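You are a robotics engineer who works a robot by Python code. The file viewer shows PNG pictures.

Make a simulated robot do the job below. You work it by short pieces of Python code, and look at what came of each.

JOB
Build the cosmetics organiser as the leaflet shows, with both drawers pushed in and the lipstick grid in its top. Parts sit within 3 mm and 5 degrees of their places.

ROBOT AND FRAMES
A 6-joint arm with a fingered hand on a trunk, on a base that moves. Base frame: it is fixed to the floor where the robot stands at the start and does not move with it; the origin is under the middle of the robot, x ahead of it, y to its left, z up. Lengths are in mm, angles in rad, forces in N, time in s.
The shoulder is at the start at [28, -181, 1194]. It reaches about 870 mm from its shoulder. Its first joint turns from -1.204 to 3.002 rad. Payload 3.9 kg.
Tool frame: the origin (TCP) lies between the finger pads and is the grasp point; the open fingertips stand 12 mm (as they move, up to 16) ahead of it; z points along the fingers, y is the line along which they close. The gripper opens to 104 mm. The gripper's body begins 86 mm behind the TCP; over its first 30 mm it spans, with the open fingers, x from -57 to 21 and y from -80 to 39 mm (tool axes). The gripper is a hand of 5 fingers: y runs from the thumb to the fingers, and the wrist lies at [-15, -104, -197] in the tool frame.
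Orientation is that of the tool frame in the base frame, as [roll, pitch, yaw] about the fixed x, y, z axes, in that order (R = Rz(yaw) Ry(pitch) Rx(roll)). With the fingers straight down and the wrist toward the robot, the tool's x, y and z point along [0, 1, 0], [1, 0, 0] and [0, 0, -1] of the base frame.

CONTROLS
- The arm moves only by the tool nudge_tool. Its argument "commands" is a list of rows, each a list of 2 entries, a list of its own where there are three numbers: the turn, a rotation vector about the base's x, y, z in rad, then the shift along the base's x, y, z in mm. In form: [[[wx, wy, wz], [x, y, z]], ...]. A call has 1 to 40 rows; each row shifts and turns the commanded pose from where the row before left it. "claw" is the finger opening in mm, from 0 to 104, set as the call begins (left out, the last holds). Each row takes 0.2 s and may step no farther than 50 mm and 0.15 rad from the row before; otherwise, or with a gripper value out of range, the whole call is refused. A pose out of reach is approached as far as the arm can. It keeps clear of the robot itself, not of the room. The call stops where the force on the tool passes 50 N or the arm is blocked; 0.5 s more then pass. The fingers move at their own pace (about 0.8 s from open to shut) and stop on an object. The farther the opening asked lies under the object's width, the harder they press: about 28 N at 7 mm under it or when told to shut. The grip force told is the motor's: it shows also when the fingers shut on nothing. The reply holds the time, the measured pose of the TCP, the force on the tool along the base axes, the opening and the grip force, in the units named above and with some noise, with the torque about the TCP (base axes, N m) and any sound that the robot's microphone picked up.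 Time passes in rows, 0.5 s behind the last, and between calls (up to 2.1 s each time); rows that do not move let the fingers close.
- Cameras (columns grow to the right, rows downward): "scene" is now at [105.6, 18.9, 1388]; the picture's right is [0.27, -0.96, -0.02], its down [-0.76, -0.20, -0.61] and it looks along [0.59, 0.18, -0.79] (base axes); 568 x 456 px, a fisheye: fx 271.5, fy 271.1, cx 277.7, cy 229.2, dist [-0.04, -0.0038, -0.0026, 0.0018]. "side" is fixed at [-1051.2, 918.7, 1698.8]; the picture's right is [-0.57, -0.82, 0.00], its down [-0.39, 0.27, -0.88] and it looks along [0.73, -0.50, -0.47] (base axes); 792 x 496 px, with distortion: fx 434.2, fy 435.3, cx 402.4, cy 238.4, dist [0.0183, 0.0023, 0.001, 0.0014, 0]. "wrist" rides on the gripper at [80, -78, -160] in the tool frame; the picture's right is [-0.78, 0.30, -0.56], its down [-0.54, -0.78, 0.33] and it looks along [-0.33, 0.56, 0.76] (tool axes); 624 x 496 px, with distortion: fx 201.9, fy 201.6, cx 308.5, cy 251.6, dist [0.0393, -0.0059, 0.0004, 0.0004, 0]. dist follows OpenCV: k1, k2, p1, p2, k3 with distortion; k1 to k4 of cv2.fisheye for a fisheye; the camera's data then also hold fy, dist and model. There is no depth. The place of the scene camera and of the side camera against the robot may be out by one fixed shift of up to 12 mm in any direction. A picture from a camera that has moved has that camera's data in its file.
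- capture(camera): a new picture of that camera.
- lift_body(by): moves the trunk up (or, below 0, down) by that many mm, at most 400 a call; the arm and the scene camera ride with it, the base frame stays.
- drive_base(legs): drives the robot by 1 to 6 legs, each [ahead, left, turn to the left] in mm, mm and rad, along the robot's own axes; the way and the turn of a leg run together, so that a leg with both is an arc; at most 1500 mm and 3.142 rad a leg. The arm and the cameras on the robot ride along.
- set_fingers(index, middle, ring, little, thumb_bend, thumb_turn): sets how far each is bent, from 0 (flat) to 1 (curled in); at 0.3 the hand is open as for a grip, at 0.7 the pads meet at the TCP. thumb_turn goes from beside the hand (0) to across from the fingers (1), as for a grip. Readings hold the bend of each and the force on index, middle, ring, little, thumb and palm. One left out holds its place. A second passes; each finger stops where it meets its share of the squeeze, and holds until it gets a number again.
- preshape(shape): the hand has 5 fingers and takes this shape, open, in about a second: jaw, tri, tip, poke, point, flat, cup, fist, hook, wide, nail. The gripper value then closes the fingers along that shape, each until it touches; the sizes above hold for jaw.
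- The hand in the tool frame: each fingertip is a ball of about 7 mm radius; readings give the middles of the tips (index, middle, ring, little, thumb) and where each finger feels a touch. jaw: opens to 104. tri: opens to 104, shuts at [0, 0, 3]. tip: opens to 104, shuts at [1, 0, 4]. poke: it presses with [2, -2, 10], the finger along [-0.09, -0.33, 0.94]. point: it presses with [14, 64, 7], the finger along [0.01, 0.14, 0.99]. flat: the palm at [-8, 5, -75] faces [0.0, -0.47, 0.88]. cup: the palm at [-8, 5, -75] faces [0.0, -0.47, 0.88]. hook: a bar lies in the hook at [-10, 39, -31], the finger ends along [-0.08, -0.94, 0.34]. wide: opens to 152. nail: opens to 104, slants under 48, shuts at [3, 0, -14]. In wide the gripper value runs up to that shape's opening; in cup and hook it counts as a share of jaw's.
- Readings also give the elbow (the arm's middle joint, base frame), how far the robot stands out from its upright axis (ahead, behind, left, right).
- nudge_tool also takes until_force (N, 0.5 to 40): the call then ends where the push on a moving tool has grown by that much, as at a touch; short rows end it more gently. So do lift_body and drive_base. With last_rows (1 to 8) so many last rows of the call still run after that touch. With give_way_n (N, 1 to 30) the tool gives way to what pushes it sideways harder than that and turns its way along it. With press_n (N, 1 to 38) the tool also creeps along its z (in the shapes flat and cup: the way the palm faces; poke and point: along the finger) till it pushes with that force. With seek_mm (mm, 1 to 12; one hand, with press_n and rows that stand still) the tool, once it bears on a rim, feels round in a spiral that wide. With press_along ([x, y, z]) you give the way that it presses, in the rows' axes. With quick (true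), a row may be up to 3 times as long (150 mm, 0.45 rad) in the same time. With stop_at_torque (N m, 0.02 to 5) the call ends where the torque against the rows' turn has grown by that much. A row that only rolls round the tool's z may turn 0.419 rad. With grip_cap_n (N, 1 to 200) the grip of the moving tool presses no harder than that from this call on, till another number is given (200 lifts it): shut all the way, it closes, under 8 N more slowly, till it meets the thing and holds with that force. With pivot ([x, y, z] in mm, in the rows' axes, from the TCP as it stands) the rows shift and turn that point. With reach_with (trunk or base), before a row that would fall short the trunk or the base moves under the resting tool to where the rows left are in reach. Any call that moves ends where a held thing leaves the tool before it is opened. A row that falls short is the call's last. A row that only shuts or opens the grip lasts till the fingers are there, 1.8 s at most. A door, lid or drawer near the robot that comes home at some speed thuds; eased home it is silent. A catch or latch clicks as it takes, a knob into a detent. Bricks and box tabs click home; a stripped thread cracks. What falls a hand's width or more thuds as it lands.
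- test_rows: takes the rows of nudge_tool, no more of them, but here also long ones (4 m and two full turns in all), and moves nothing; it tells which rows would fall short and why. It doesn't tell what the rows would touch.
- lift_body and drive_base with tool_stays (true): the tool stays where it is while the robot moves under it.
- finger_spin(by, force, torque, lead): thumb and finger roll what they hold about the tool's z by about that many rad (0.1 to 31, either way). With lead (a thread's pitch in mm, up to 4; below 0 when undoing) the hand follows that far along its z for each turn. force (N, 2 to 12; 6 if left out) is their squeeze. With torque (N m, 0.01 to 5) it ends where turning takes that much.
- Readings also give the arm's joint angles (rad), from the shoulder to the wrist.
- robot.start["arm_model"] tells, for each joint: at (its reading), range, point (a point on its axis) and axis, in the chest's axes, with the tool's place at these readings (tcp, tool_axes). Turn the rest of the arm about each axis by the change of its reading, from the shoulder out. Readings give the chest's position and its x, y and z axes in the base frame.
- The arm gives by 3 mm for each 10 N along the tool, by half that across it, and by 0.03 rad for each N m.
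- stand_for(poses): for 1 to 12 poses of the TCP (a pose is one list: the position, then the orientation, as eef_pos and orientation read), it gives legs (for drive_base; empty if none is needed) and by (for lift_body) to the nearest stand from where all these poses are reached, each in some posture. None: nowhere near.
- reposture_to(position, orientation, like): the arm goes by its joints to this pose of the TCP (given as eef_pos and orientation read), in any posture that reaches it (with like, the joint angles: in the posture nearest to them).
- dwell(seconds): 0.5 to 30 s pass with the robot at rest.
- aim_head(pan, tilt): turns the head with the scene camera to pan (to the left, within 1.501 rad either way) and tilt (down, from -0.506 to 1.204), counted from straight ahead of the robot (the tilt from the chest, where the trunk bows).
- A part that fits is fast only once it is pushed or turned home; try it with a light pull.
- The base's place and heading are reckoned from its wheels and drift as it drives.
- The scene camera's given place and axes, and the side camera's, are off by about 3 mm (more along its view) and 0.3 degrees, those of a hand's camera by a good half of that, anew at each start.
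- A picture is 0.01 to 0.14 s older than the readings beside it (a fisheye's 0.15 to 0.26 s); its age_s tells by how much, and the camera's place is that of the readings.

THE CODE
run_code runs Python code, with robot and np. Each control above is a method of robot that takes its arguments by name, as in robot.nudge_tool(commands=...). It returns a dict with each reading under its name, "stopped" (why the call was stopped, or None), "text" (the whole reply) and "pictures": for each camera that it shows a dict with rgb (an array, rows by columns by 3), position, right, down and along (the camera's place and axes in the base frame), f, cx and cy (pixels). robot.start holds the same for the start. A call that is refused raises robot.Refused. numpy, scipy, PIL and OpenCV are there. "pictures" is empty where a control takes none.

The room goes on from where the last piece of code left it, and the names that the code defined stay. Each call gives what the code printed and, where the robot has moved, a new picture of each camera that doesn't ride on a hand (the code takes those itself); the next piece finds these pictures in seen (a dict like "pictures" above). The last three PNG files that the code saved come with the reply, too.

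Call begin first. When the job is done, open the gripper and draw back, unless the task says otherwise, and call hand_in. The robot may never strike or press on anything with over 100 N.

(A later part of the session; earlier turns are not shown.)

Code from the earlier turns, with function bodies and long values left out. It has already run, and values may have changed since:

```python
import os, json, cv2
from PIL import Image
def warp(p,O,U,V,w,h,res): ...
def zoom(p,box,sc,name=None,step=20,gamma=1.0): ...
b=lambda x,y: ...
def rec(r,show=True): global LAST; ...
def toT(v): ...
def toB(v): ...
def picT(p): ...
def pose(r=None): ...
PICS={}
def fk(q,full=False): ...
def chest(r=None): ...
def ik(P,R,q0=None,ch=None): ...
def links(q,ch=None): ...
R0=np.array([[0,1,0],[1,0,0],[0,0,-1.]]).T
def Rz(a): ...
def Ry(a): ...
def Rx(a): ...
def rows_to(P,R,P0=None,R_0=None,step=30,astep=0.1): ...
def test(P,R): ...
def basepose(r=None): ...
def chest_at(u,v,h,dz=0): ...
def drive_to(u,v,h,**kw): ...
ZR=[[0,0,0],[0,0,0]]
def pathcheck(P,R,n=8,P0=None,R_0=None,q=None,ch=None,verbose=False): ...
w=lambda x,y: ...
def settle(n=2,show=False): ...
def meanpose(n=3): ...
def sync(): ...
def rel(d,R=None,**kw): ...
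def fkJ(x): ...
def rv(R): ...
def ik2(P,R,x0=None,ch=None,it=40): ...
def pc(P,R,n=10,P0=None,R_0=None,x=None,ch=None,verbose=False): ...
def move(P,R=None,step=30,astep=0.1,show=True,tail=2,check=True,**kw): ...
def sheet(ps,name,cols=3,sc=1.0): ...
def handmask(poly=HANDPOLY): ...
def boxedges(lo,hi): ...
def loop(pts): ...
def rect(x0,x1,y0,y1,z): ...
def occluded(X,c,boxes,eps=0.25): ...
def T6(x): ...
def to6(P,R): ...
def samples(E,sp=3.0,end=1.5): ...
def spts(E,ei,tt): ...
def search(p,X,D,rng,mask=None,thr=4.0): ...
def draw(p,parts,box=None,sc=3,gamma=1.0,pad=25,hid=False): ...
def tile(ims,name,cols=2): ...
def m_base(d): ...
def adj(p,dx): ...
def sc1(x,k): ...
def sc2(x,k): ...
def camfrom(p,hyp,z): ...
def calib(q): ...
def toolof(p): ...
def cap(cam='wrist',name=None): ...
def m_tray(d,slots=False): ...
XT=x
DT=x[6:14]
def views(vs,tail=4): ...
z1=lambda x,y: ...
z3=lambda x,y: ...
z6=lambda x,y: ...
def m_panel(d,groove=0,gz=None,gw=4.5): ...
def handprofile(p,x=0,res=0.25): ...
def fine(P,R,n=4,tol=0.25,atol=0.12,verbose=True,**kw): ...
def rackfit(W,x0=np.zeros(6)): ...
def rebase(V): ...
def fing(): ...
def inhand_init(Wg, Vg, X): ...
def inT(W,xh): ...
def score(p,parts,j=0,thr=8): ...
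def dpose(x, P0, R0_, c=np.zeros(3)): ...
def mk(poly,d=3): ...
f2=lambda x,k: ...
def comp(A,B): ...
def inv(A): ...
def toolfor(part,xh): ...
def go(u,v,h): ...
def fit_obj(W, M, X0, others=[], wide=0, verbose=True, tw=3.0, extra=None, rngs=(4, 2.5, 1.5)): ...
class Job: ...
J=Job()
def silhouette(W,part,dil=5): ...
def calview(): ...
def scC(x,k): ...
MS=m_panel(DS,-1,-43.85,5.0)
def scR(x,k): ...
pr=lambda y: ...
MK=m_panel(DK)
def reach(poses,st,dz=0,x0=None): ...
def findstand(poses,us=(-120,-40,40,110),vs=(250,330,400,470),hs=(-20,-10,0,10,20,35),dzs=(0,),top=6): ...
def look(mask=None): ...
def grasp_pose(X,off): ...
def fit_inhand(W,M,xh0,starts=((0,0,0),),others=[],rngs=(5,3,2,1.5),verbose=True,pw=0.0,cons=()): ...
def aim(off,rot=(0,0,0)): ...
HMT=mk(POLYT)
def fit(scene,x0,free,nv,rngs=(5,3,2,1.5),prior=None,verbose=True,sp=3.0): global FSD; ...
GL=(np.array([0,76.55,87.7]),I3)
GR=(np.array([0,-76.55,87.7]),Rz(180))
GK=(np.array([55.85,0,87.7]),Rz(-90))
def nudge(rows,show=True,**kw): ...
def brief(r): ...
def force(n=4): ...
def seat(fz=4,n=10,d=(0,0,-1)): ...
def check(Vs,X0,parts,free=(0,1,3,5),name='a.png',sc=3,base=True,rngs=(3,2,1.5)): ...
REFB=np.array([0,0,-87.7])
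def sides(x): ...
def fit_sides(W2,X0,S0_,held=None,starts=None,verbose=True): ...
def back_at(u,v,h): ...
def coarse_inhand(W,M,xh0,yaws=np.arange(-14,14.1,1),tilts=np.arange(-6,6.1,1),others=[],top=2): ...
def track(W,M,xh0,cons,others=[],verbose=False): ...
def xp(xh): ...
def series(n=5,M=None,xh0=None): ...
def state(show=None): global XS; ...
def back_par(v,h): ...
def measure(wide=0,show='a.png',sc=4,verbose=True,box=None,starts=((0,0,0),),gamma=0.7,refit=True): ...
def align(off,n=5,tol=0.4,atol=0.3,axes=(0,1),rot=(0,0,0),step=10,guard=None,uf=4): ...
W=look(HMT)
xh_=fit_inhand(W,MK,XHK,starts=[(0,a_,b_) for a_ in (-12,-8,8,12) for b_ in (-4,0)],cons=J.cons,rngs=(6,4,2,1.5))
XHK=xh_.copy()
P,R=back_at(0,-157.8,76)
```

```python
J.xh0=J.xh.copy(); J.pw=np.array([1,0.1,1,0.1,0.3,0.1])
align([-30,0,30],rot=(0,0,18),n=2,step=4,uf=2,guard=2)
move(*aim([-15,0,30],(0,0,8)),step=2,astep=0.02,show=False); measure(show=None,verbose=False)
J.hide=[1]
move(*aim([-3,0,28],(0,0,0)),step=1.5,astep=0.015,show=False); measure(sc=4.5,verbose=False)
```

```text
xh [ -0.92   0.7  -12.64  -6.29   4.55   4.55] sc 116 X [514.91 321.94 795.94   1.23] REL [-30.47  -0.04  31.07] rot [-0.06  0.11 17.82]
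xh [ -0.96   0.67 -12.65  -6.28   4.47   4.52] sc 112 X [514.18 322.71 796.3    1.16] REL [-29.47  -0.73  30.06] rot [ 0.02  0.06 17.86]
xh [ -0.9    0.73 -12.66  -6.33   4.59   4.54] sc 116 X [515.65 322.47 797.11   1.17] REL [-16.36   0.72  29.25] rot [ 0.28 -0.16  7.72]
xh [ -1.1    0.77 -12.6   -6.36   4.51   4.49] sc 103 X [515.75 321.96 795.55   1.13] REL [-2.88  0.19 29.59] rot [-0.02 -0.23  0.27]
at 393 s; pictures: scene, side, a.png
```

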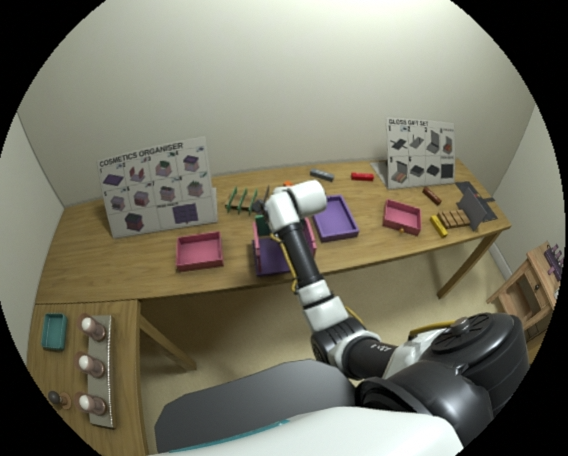

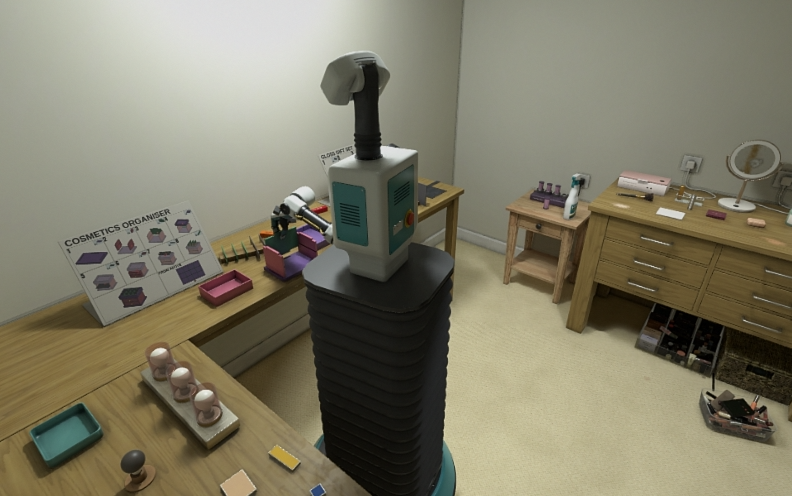

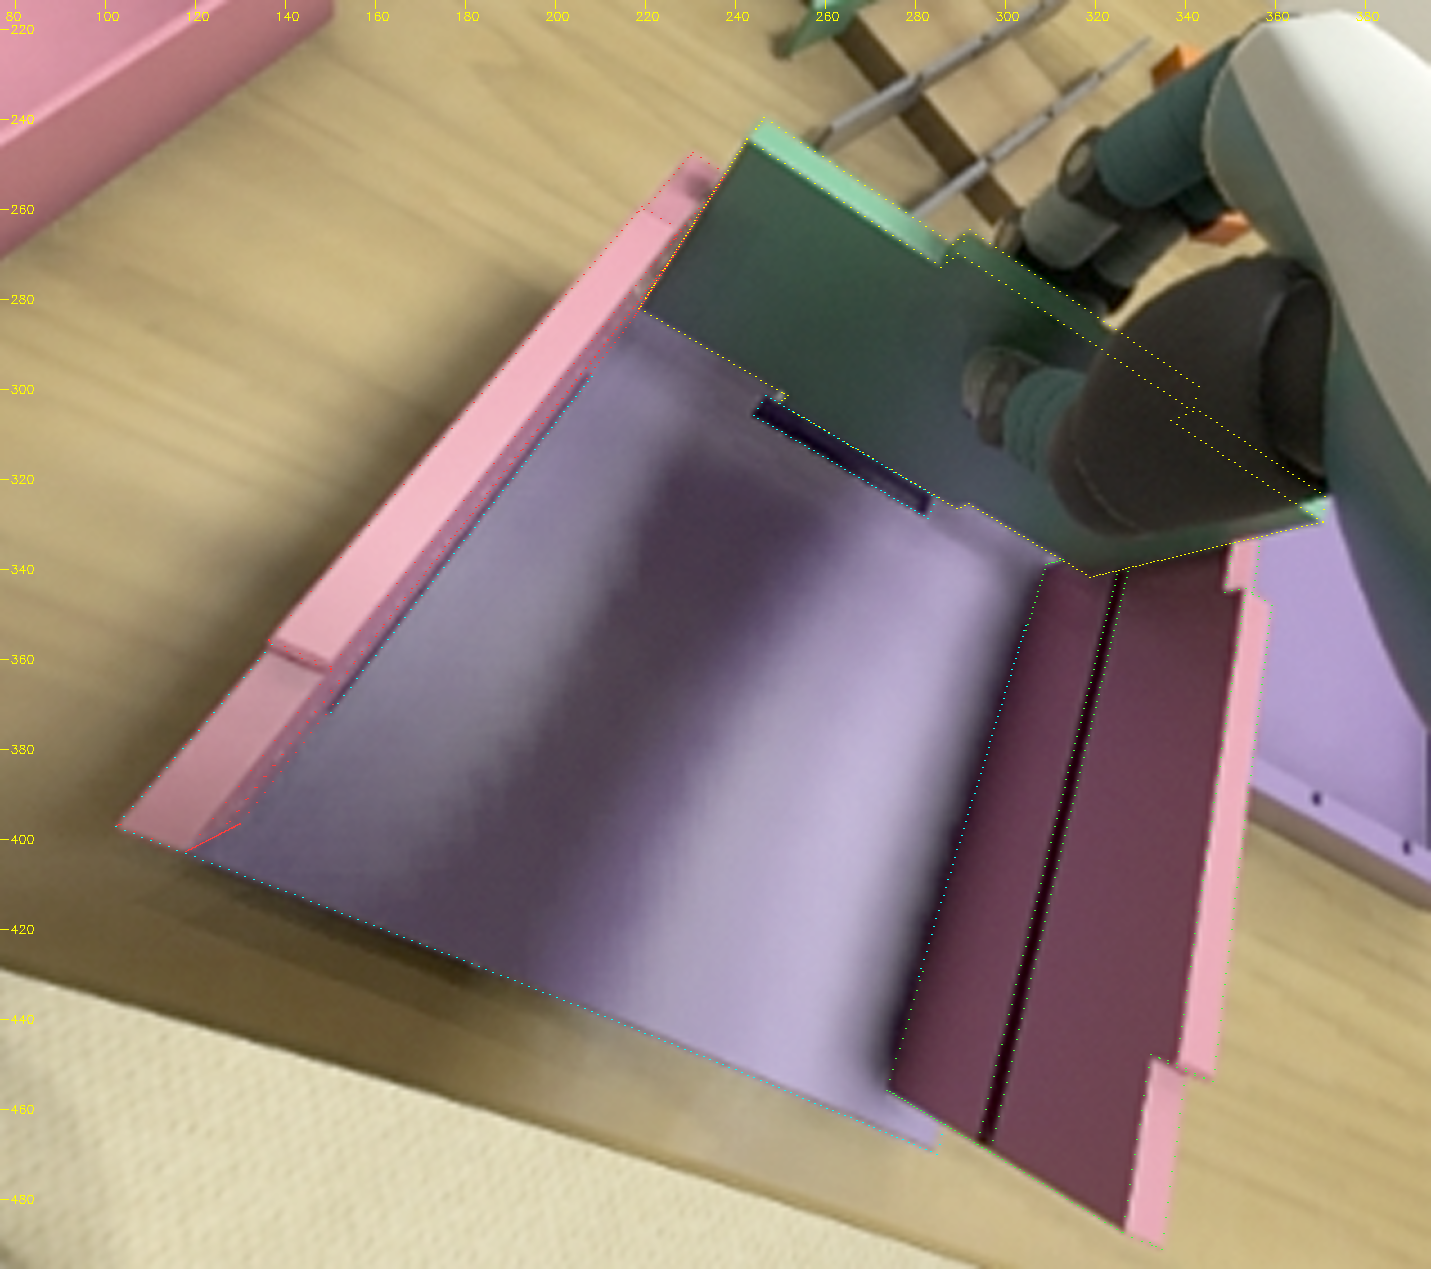

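```python
J.pw=np.array([1,0.1,1,0.1,1,0.1])
res=align([0,0,10],n=4,step=2,tol=0.35,atol=0.4,uf=2,guard=2); print(res)
measure(sc=6,verbose=False,box=(170,225,390,380))
```

```text
xh [ -0.96   0.64 -12.71  -6.47   4.48   4.49] sc 73 X [516.75 320.89 796.65   1.23] REL [-1.75  1.25  8.92] rot [0.05 0.53 0.27]
xh [ -0.96   0.67 -12.69  -6.7    4.38   4.44] sc 64 X [516.92 321.67 796.45   1.12] REL [-1.07  0.1   9.75] rot [ 0.19  0.31 -0.17]
xh [ -0.94   0.64 -12.73  -6.5    4.38   4.47] sc 66 X [517.   321.31 796.76   1.13] REL [-0.48  0.61  9.62] rot [ 0.2   0.11 -0.2 ]
xh [ -1.02   0.68 -12.63  -6.49   4.1    4.56] sc 74 X [515.99 322.   796.15   1.05] REL [ 1.21 -0.61 10.38] rot [-0.1  -0.21 -0.23]
None
xh [ -1.13   0.72 -12.65  -6.53   4.05   4.48] sc 77 X [515.99 322.   796.16   1.05] REL [ 1.21 -0.64 10.38] rot [-0.05 -0.17 -0.15]
at 399 s; pictures: scene, side, a.png
```

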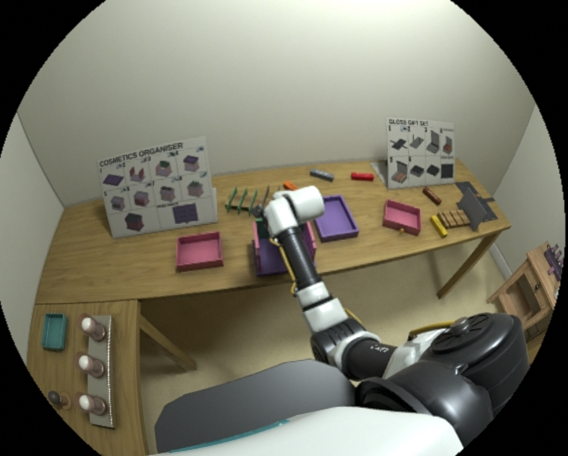

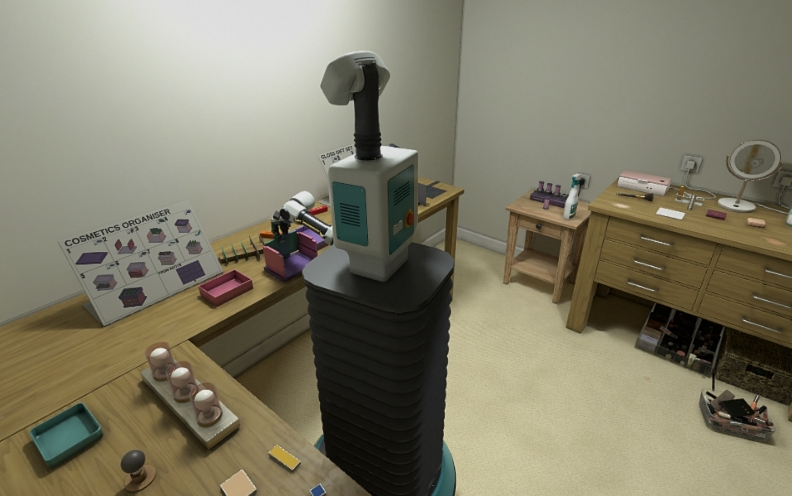

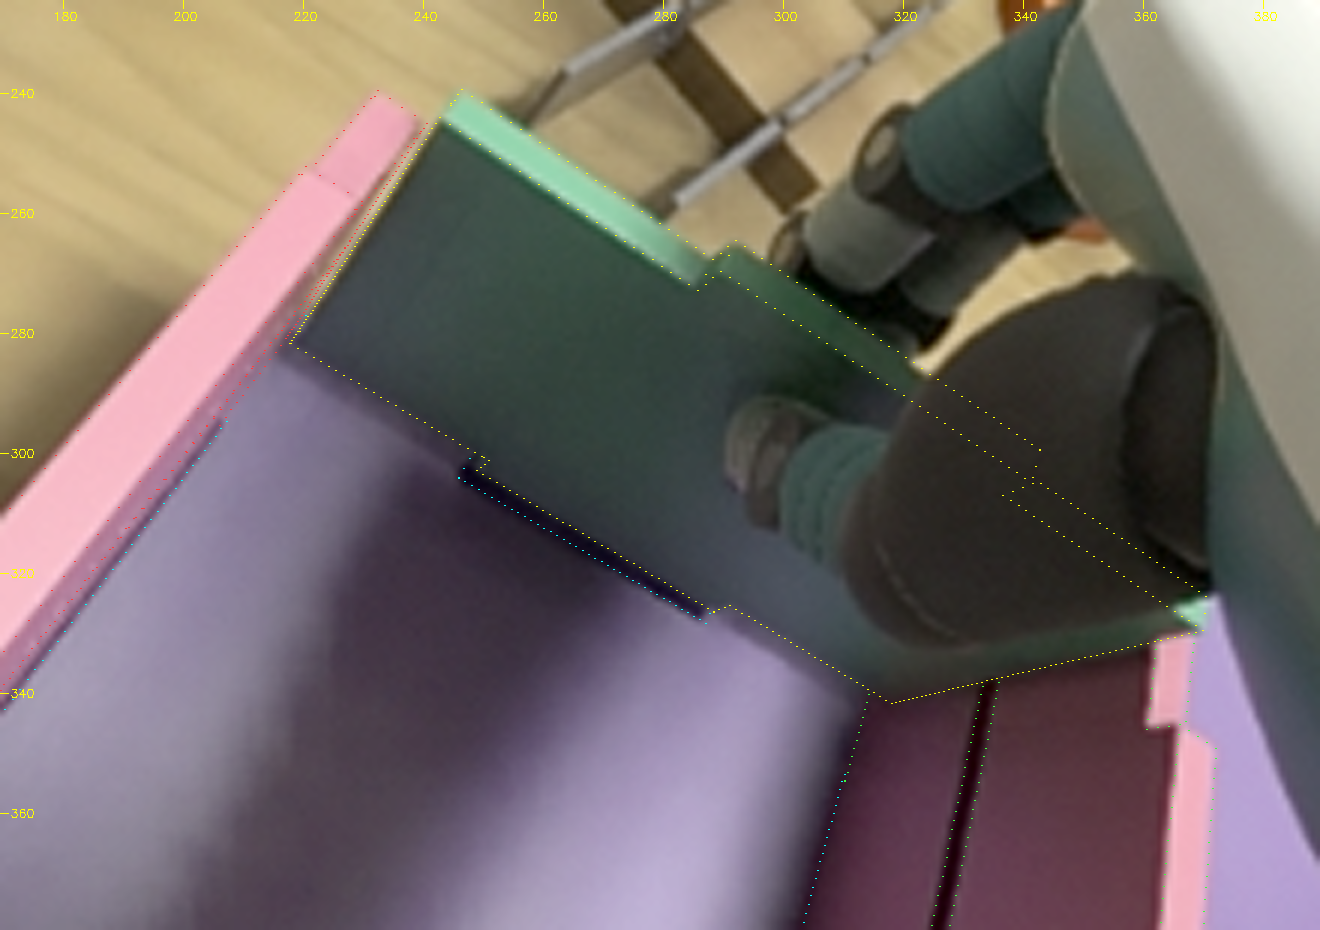

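```python
J.X=np.array([516.4,321.7,796.4,0,0,1.1])
move(*aim([0,0,8.5]),show=False,tail=0)
r=rel([0,0,-8],step=0.8,until_force=2.5,tail=0); print(force())
measure(sc=6,verbose=False,box=(170,225,390,380))
```

```text
t 401.3 P [574.4 325.9 873.9] rpy [ 3.6 -6.8  5.9] F [-0.5  0.6 -1.5] M [-0.01 -0.03  0.  ] gap 2.8 gf 12.8 stop 
[-0.85  0.67 -0.6 ]
xh [ -1.     0.69 -12.76  -6.41   4.26   4.61] sc 66 X [516.09 321.5  796.2    1.16] REL [ 0.49 -0.14  0.89] rot [-0.15 -0.19  0.2 ]
at 402 s; pictures: scene, side, a.png
```

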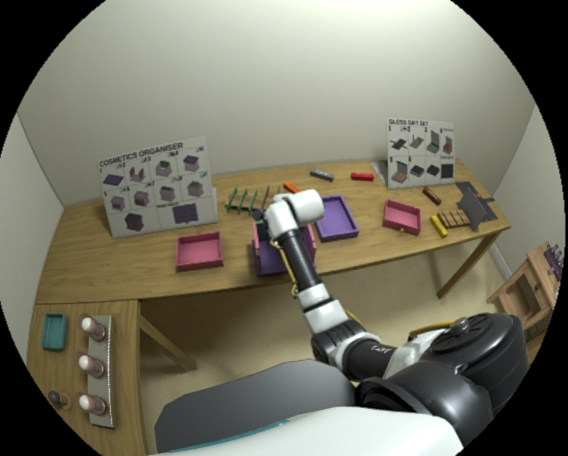

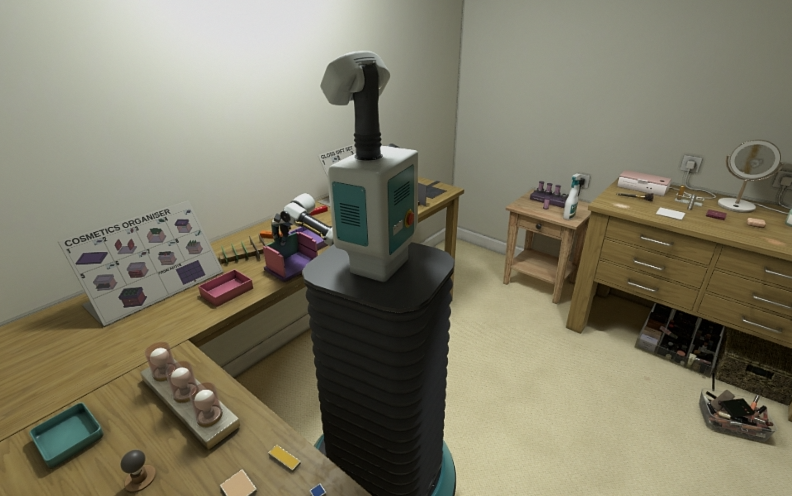

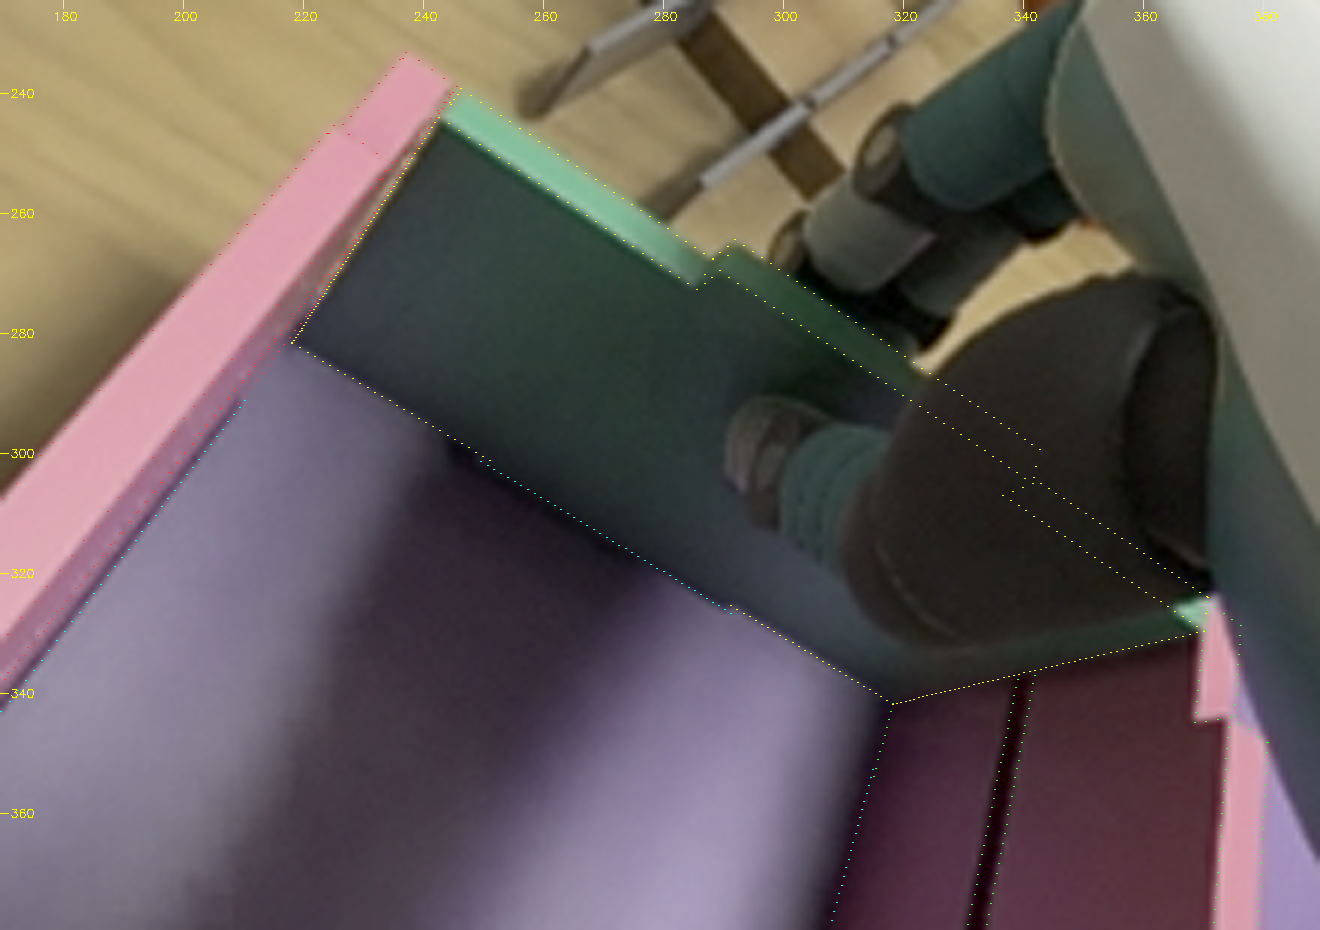

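```python
seat(fz=2.5,n=4); rel([0,0,0.8],show=False)
measure(show=None,verbose=False)
for b in (0.71,0.675,0.64,0.58):
    rec(robot.set_fingers(index=b,middle=b,thumb_bend=b),False); print(b,LAST['finger_gap'],LAST['finger forces'],np.array(LAST['fingertips'])[[0,1,4],1])
V0=look()
rel([0,0,50],step=8,until_force=4)
V1=look()
move([560,300,950],Rz(25)@R0,show=False); V2=look()
move([570,270,950],Rz(-25)@R0,show=False); V3=look()
x=check([V0,V1,V2,V3],J.X,[(MS,GL,REFB),(MS,GR,REFB),(MK,GK,REFB)],free=(0,1,2,3,4,5),sc=2.5); XBASE=x[:6].copy(); XWALL=x[6:24].reshape(3,6)
```

```text
[572.8 324.7 871.1] False [-0.2 -0.4 -0.4] [0.01 0.02 0.03]
[572.8 324.7 870.1] False [-0.1  1.   1.8] [ 0.01 -0.    0.  ]
[572.8 324.7 869.1] False [0.1 1.6 1.7] [0.01 0.01 0.  ]
[572.8 324.7 868.1] False [-0.2  1.6  3.1] [ 0.03  0.   -0.01]
xh [ -0.94   1.08 -12.76  -5.91   4.53   4.94] sc 46 X [516.26 321.86 795.04   1.05] REL [ 1.62 -0.75 -1.08] rot [-0.42 -0.78 -0.14]
0.71 1.4 [7.6, 4.5, 0.0, 0.1, 12.6, 0.0] [  3.8   2.8 -11.9]
0.675 9.7 [0.0, 0.0, 0.0, 0.0, 0.0, 0.0] [ 10.6  11.  -12.8]
0.64 15.7 [0.1, 0.0, 0.0, 0.0, 0.0, 0.0] [ 15.2  14.9 -14.5]
0.58 33.9 [0.1, 0.0, 0.0, 0.0, 0.0, 0.0] [ 24.5  23.7 -23.9]
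t 415.5 P [575.6 325.8 920.4] rpy [ 3.5 -6.8  6. ] F [ 0.   0.7 -0.7] M [-0.01  0.01  0.01] gap 33.9 gf 0.1 stop 
n 2490 med 0.16 per [(121, 0.22), (222, 0.32), (136, 0.1), (63, 0.07), (146, 0.28), (223, 0.2), (178, 0.06), (88, 0.09), (135, 0.22), (226, 0.22), (206, 0.1), (110, 0.13), (123, 0.23), (200, 0.25)]
X [516.29 321.65 797.78  -0.03   0.01   1.53]
[[ 0.16 -0.61 -2.47 -0.89  0.13 -0.47]
 [-1.01  0.3  -1.66  0.55  0.12 -0.18]
 [ 0.41 -0.22 -1.46 -0.02  0.09 -0.3 ]]
at 419 s; pictures: scene, side, a.png
```

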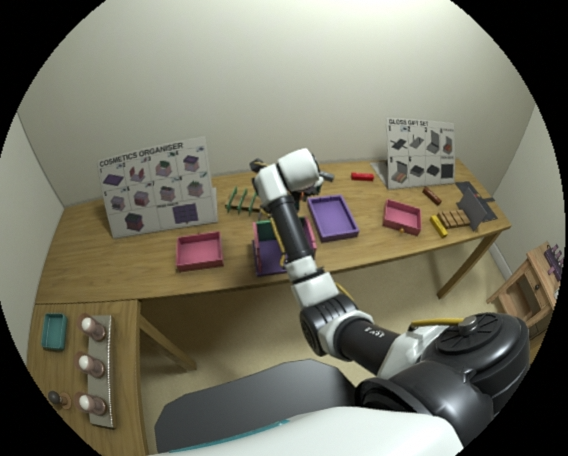

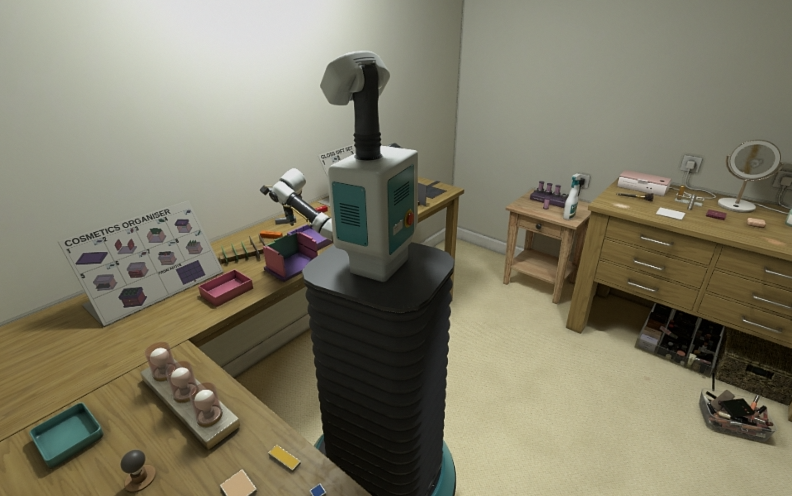

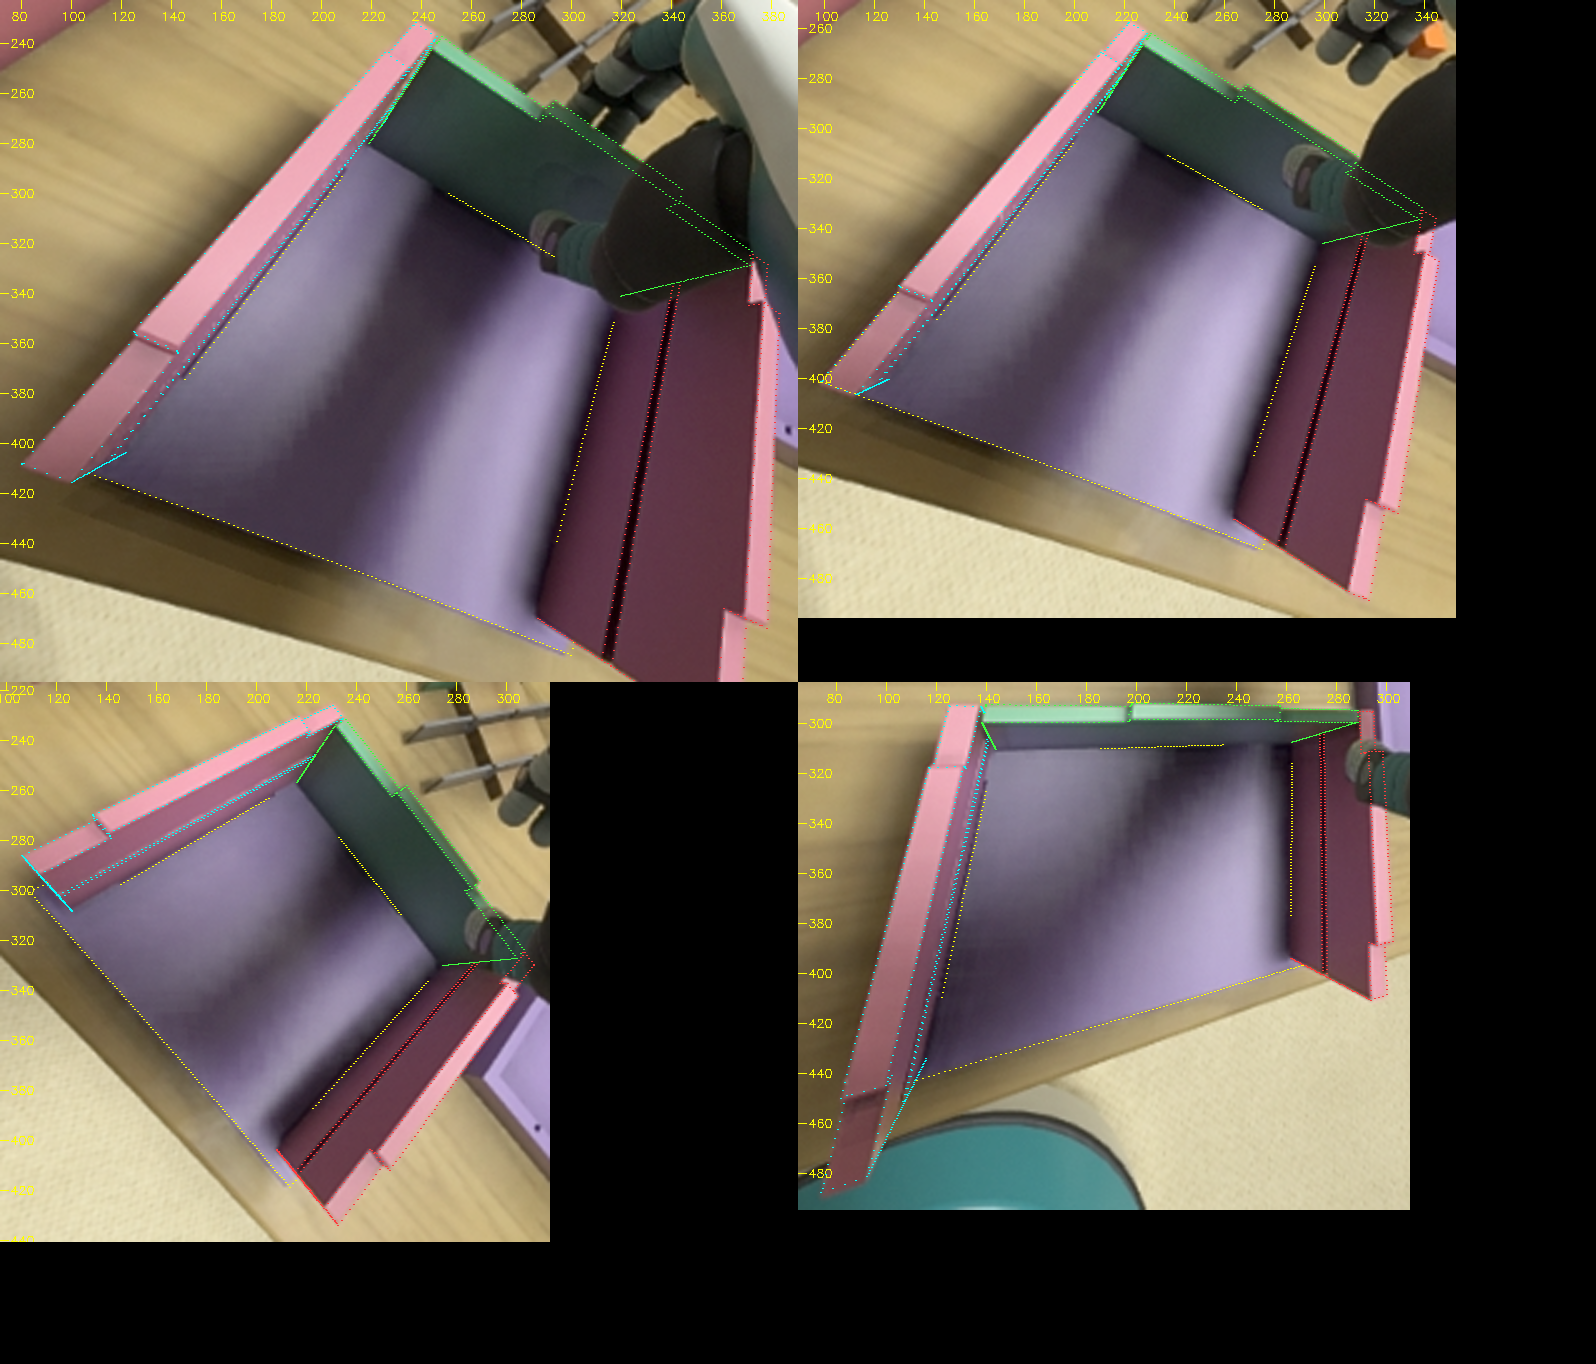

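```python
VWALL=[V0,V1,V2,V3]
x=check(VWALL,J.X,[(MS,GL,REFB),(MS,GR,REFB),(MK,GK,REFB)],free=(0,1,5),name=None); XBASE=x[:6].copy(); XWALL=x[6:24].reshape(3,6)
move([600,150,960],Rz(0)@R0,show=False)
VT=[]
for P,yaw,pit in [([690,50,900],0,0),([610,60,890],20,-15),([660,40,900],70,-10),([650,120,900],88,0),([640,190,930],-30,-10)]:
    R=Rz(yaw)@Ry(pit)@R0; o=pc(P,R); print(o['err'],o['mar'],o['sv'])
    if o['err']<1 and o['sv']>20:
        move(P,R,show=False,tail=3); VT.append(look())
sheet(VT,'a.png',3)
```

```text
n 2683 med 0.18 per [(123, 0.22), (238, 0.47), (142, 0.15), (76, 0.07), (151, 0.28), (236, 0.47), (184, 0.09), (119, 0.12), (135, 0.18), (240, 0.21), (217, 0.13), (138, 0.12), (124, 0.2), (210, 0.32)]
X [516.63 321.75 797.8   -0.07   0.13   1.54]
[[ 0.04  0.34  0.    0.    0.   -0.61]
 [-0.97  0.61  0.    0.    0.   -0.26]
 [-0.39 -0.44  0.    0.    0.   -0.28]]
0.16 0.28 5.05
0.03 0.71 73.01
154.39 0.21 13.4
99.92 0.27 5.57
0.06 0.59 80.52
at 425 s; pictures: scene, side, a.png
```

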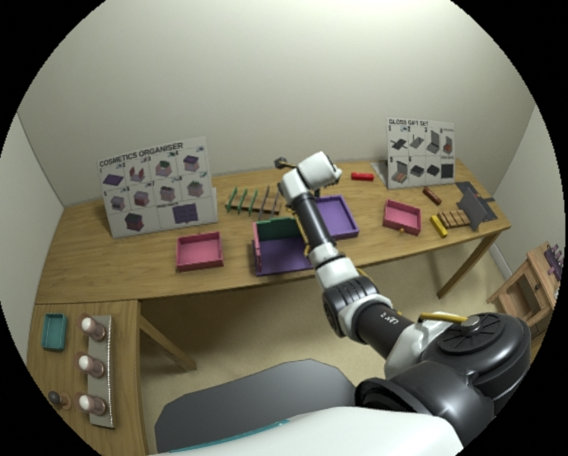

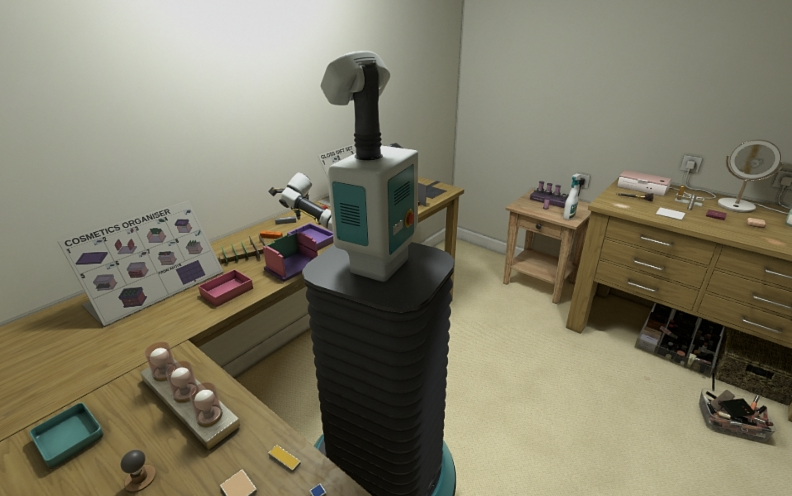

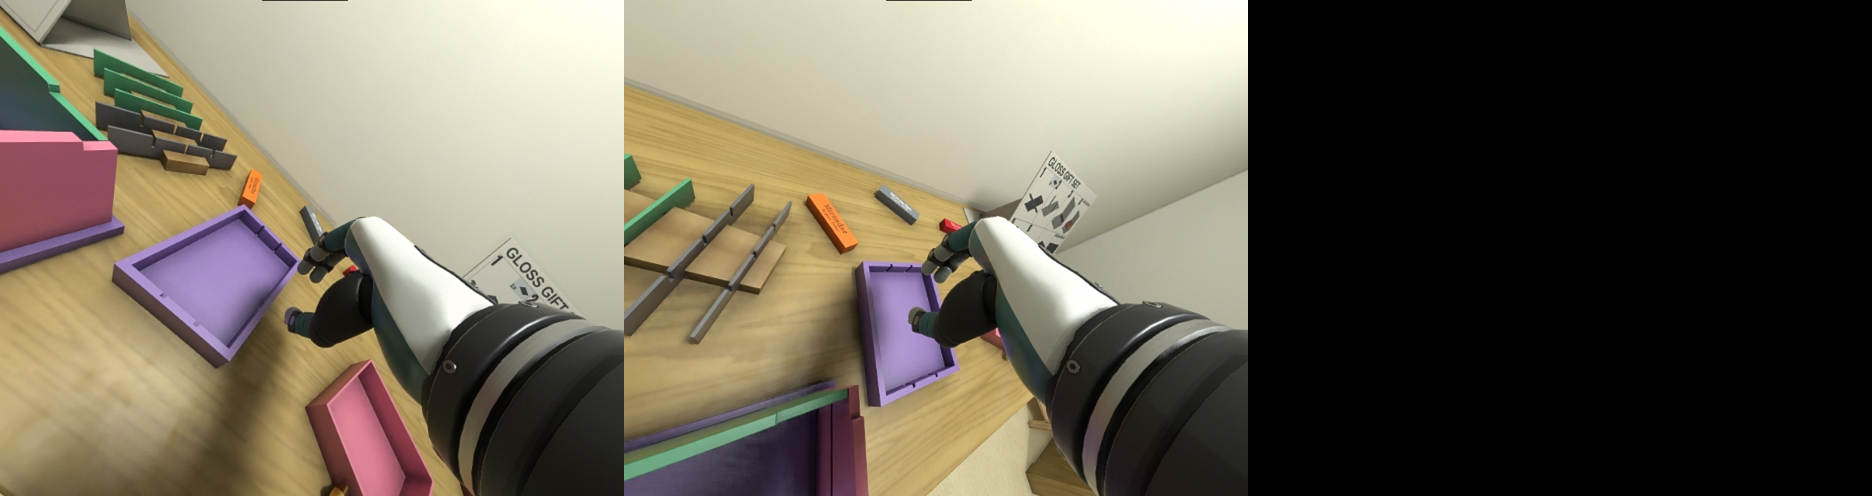

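```python
XTR=fit_obj(VT[0],m_tray(DT),np.r_[633,125,812,0,0,93],wide=20)
VV=VT+[PICS[n] for n in ('t1','t2','b3','b4')]
def f(x,k):
    return adj(VV[k],x[20+6*k:26+6*k]),[(*m_tray(x[12:20]),*T6(x[:6] if k<2 else x[6:12]))]
x=np.r_[XTR,XT[:6],130,178,DT[2:],np.zeros(36)]
pr=lambda y:np.r_[(y[20:].reshape(-1,6)*[.3,.3,.3,5,5,5]).ravel()]
x=fit(f,x,[0,1,2,5,6,7,8,11,12]+list(range(14,56)),6,rngs=(4,3,2,1.5),prior=pr,sp=2); print(x[:12],x[12:20],FSD[8:15]); print(x[20:].reshape(-1,6))
DT=x[12:20].copy(); XTR=x[:6].copy()
tile([draw(*f(x,k),sc=3,gamma=.8,pad=8) for k in (0,1,4,5)],'a.png',2)
res=findstand([(np.array([640,125,805.]),Rz(92)@R0),(np.array([640,125,960.]),Rz(92)@R0),(np.array([517,322,930.]),Rz(1)@R0),(np.array([517,322,970.]),Rz(1)@R0)],us=(-20,40,100),vs=(230,300,370),hs=(15,25,35,45))
```

```text
n 562 med 0.13 per [(562, 0.13)]
obj [638.81 130.46 813.34   0.26  -0.19  93.01] sd [0.1  0.08 0.18 0.08 0.14 0.06]
n 4197 med 0.12 per [(853, 0.11), (661, 0.12), (878, 0.13), (816, 0.17), (501, 0.09), (488, 0.08)]
[639.25 131.6  813.48   0.26  -0.19  93.02 646.65 119.07 814.11   0.     0.    90.84] [130.22 178.    34.32   7.68  23.39  19.25   4.1    3.94] [0.09 0.14 0.03 0.11 0.16 0.32 0.14]
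[[-0.56 -1.28  1.13  0.    0.02  0.01]
 [ 1.42  1.09  0.02  0.09  0.05  0.01]
 [-0.6  -0.88 -1.37 -0.03  0.01  0.06]
 [-0.65  1.43  0.31 -0.07 -0.18  0.07]
 [ 0.61 -0.89  0.53 -0.02 -0.03 -0.03]
 [ 0.51  0.42  0.16 -0.13 -0.08 -0.11]]
(40, 300, 35, 0, np.float64(0.24), 45, array([ 0.21,  0.83,  1.16,  1.45, -1.34, -1.4 ]), array([ 354.,   -1., 1084.]))
(-20, 230, 45, 0, np.float64(0.27), 42, array([ 0.3 ,  0.86,  0.95,  1.47, -1.29, -1.42]), array([ 358.,   -4., 1099.]))
(40, 370, 25, 0, np.float64(0.26), 35, array([ 0.59,  0.67,  0.75,  1.19, -1.53, -1.69]), array([ 366.,   96., 1096.]))
(-20, 230, 35, 0, np.float64(0.21), 29, array([ 0.68,  0.61,  0.66,  1.12, -1.41, -1.56]), array([ 360.,   43., 1103.]))
(40, 370, 35, 0, np.float64(0.18), 27, array([ 0.21,  0.92,  0.98,  1.57, -1.37, -1.58]), array([ 361.,   51., 1107.]))
(-20, 300, 45, 0, np.float64(0.24), 23, array([ 0.3 ,  0.94,  0.77,  1.57, -1.34, -1.6 ]), array([ 366.,   50., 1119.]))
at 425 s; pictures: a.png
```

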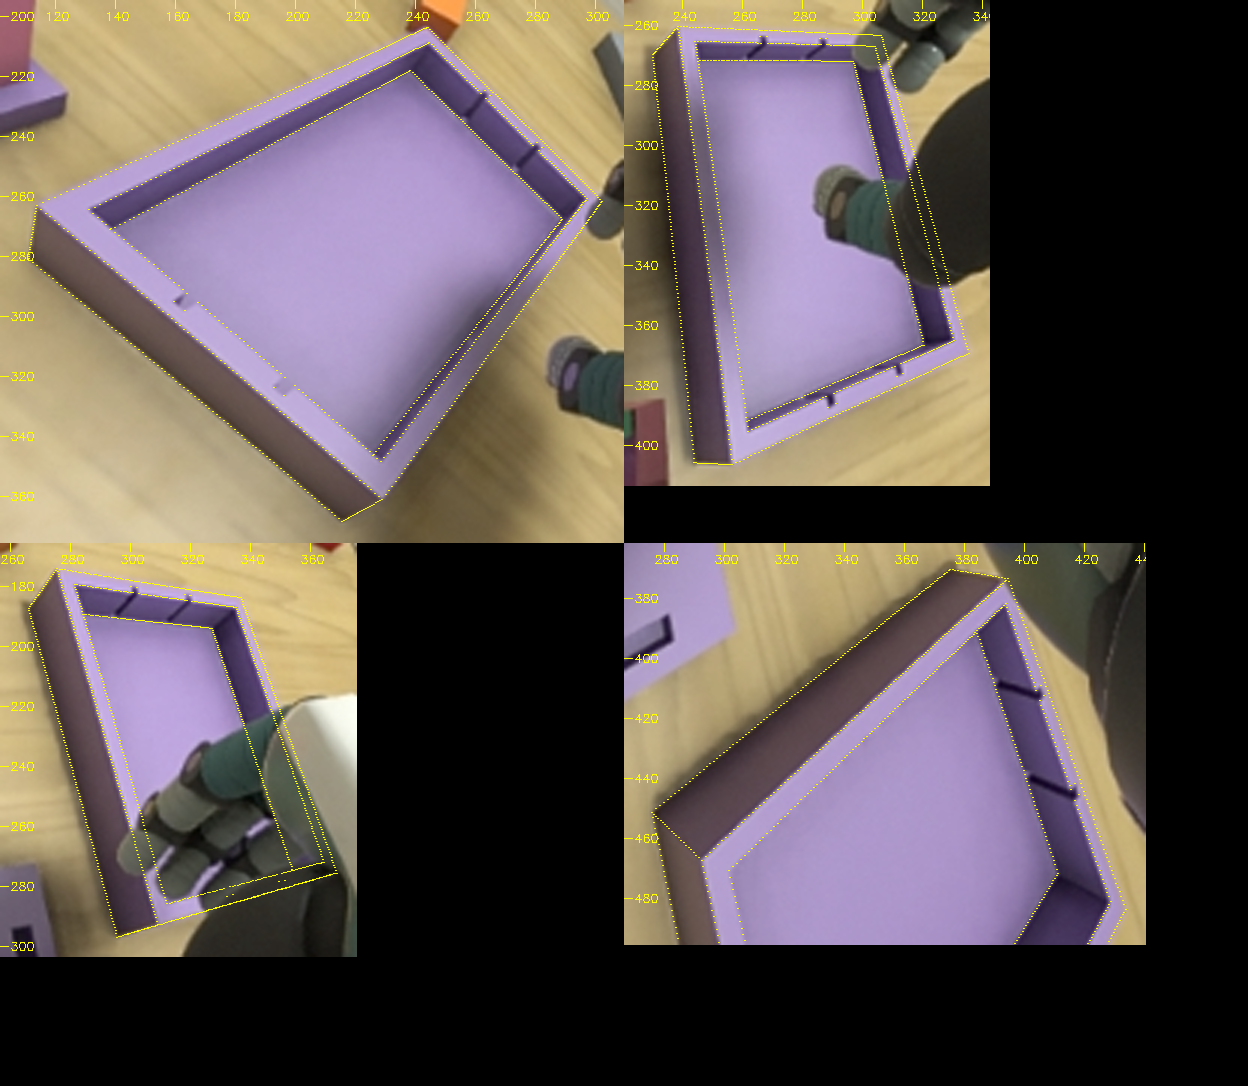

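```python
MT=m_tray(DT)
move([560,200,1000],Rz(10)@R0,show=False)
go(50,215,20)
r=rec(robot.preshape(shape='wide')); fing()
for c in (152,145,135,125):
    nudge([ZR]*3,claw=c,show=False); print(c,LAST['finger_gap']); fing()
nudge([ZR]*3,claw=152,show=False)
print(pc([640,130,1000],Rz(92)@R0))
```

```text
t 429.9 P [ 673.    48.2 1001.1] rpy [ 0.3 -0.2 15. ] F [-0.4  0.   0.7] M [-0.02 -0.03  0.04] gap 34.0 gf 0.0 stop 
base [ 49.7 215.   20.6]
t 431.2 P [671.8  48.1 999.6] rpy [ 0.5 -0.2 15. ] F [-0.6 -0.4  1. ] M [0.04 0.01 0.03] gap 146.2 gf 0.1 stop 
tips [[6.1, 80.1, -11.7], [-11.3, 81.6, -11.1], [-29.1, 72.9, -10.7], [-46.4, 65.8, -26.0], [-0.4, -80.0, -12.3]] ff [0.2, 0.1, 0.0, 0.0, 0.1, 0.0] bend [0.17, 0.17, 0.21, 0.18, 0.0, 1.0]
152 151.1
tips [[5.4, 83.0, -14.3], [-11.0, 83.7, -13.5], [-27.9, 84.1, -17.2], [-45.1, 76.3, -36.1], [0.9, -83.4, -14.7]] ff [0.0, 0.1, 0.0, 0.1, 0.1, 0.0] bend [0.14, 0.16, 0.13, 0.0, 0.0, 1.0]
145 145.5
tips [[6.3, 78.7, -12.1], [-10.9, 78.8, -10.2], [-27.8, 79.6, -14.5], [-44.0, 74.3, -33.0], [0.3, -80.1, -12.4]] ff [0.1, 0.1, 0.0, 0.1, 0.1, 0.1] bend [0.17, 0.18, 0.16, 0.05, 0.0, 1.0]
135 135.1
tips [[6.3, 73.8, -6.6], [-11.2, 73.6, -5.7], [-28.1, 75.1, -8.2], [-42.9, 69.1, -29.4], [-0.1, -74.6, -6.8]] ff [0.1, 0.1, 0.1, 0.0, 0.1, 0.0] bend [0.21, 0.22, 0.19, 0.12, 0.0, 1.0]
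125 125.1
tips [[6.5, 68.4, -2.5], [-10.3, 70.1, -1.7], [-26.7, 70.9, -6.1], [-41.7, 63.7, -23.6], [0.0, -69.8, -4.4]] ff [0.0, 0.0, 0.0, 0.0, 0.0, 0.0] bend [0.24, 0.24, 0.23, 0.2, 0.0, 1.0]
{'err': 0.01, 'mar': 0.11, 'sv': 100.68, 'ez': 1041.71, 'x': array([ 0.69,  0.42,  1.49,  1.05, -1.89, -0.99]), 'elbow': array([ 367.,   -5., 1079.])}
at 438 s; pictures: scene, side
```

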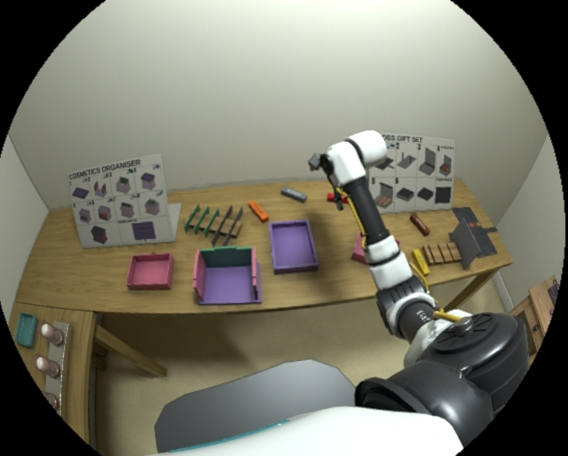

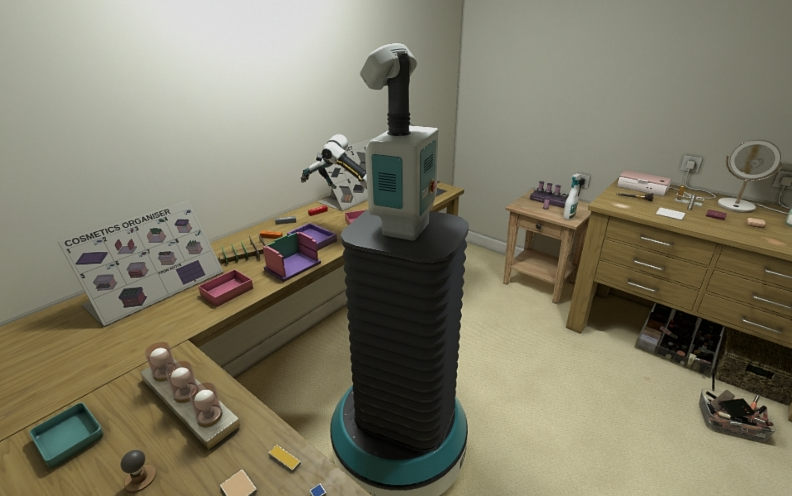

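```python
move([640,130,960],Rz(92)@R0,claw=130,show=False)
rec(robot.aim_head(pan=-0.5,tilt=0.7),False); fing()
S=cap('scene'); W=look()
def handprofile(p,x=0,res=0.25):
    P,R=toolof(p) if p['rgb'].shape[1]==624 else p['tool']
    im=warp(p,P+R@[x,-110,-140],R[:,1],R[:,2],int(220/res),int(170/res),res).copy()
    for y in range(-100,110,20):
        j=int((y+110)/res); cv2.line(im,(j,0),(j,im.shape[0]),(0,255,255),1); cv2.putText(im,str(y),(j+2,12),0,0.4,(255,255,0),1)
    for z in range(-140,30,20):
        i=int((z+140)/res); cv2.line(im,(0,i),(im.shape[1],i),(0,255,255),1); cv2.putText(im,str(z),(2,i-2),0,0.4,(255,255,0),1)
    for t in p['tips']: cv2.circle(im,(int((t[1]+110)/res),int((t[2]+140)/res)),int(7/res),(255,0,0),1)
    return im
tile([handprofile(S,6),zoom(W,(130,130,450,420),2.5)],'a.png',2)
```

```text
tips [[5.9, 71.8, -6.8], [-11.3, 71.9, -4.2], [-26.8, 72.6, -8.5], [-43.6, 68.2, -28.7], [-0.2, -72.7, -5.8]] ff [0.1, 0.0, 0.0, 0.0, 0.0, 0.1] bend [0.23, 0.23, 0.21, 0.14, 0.0, 1.0]
at 442 s; pictures: scene, side, a.png
```

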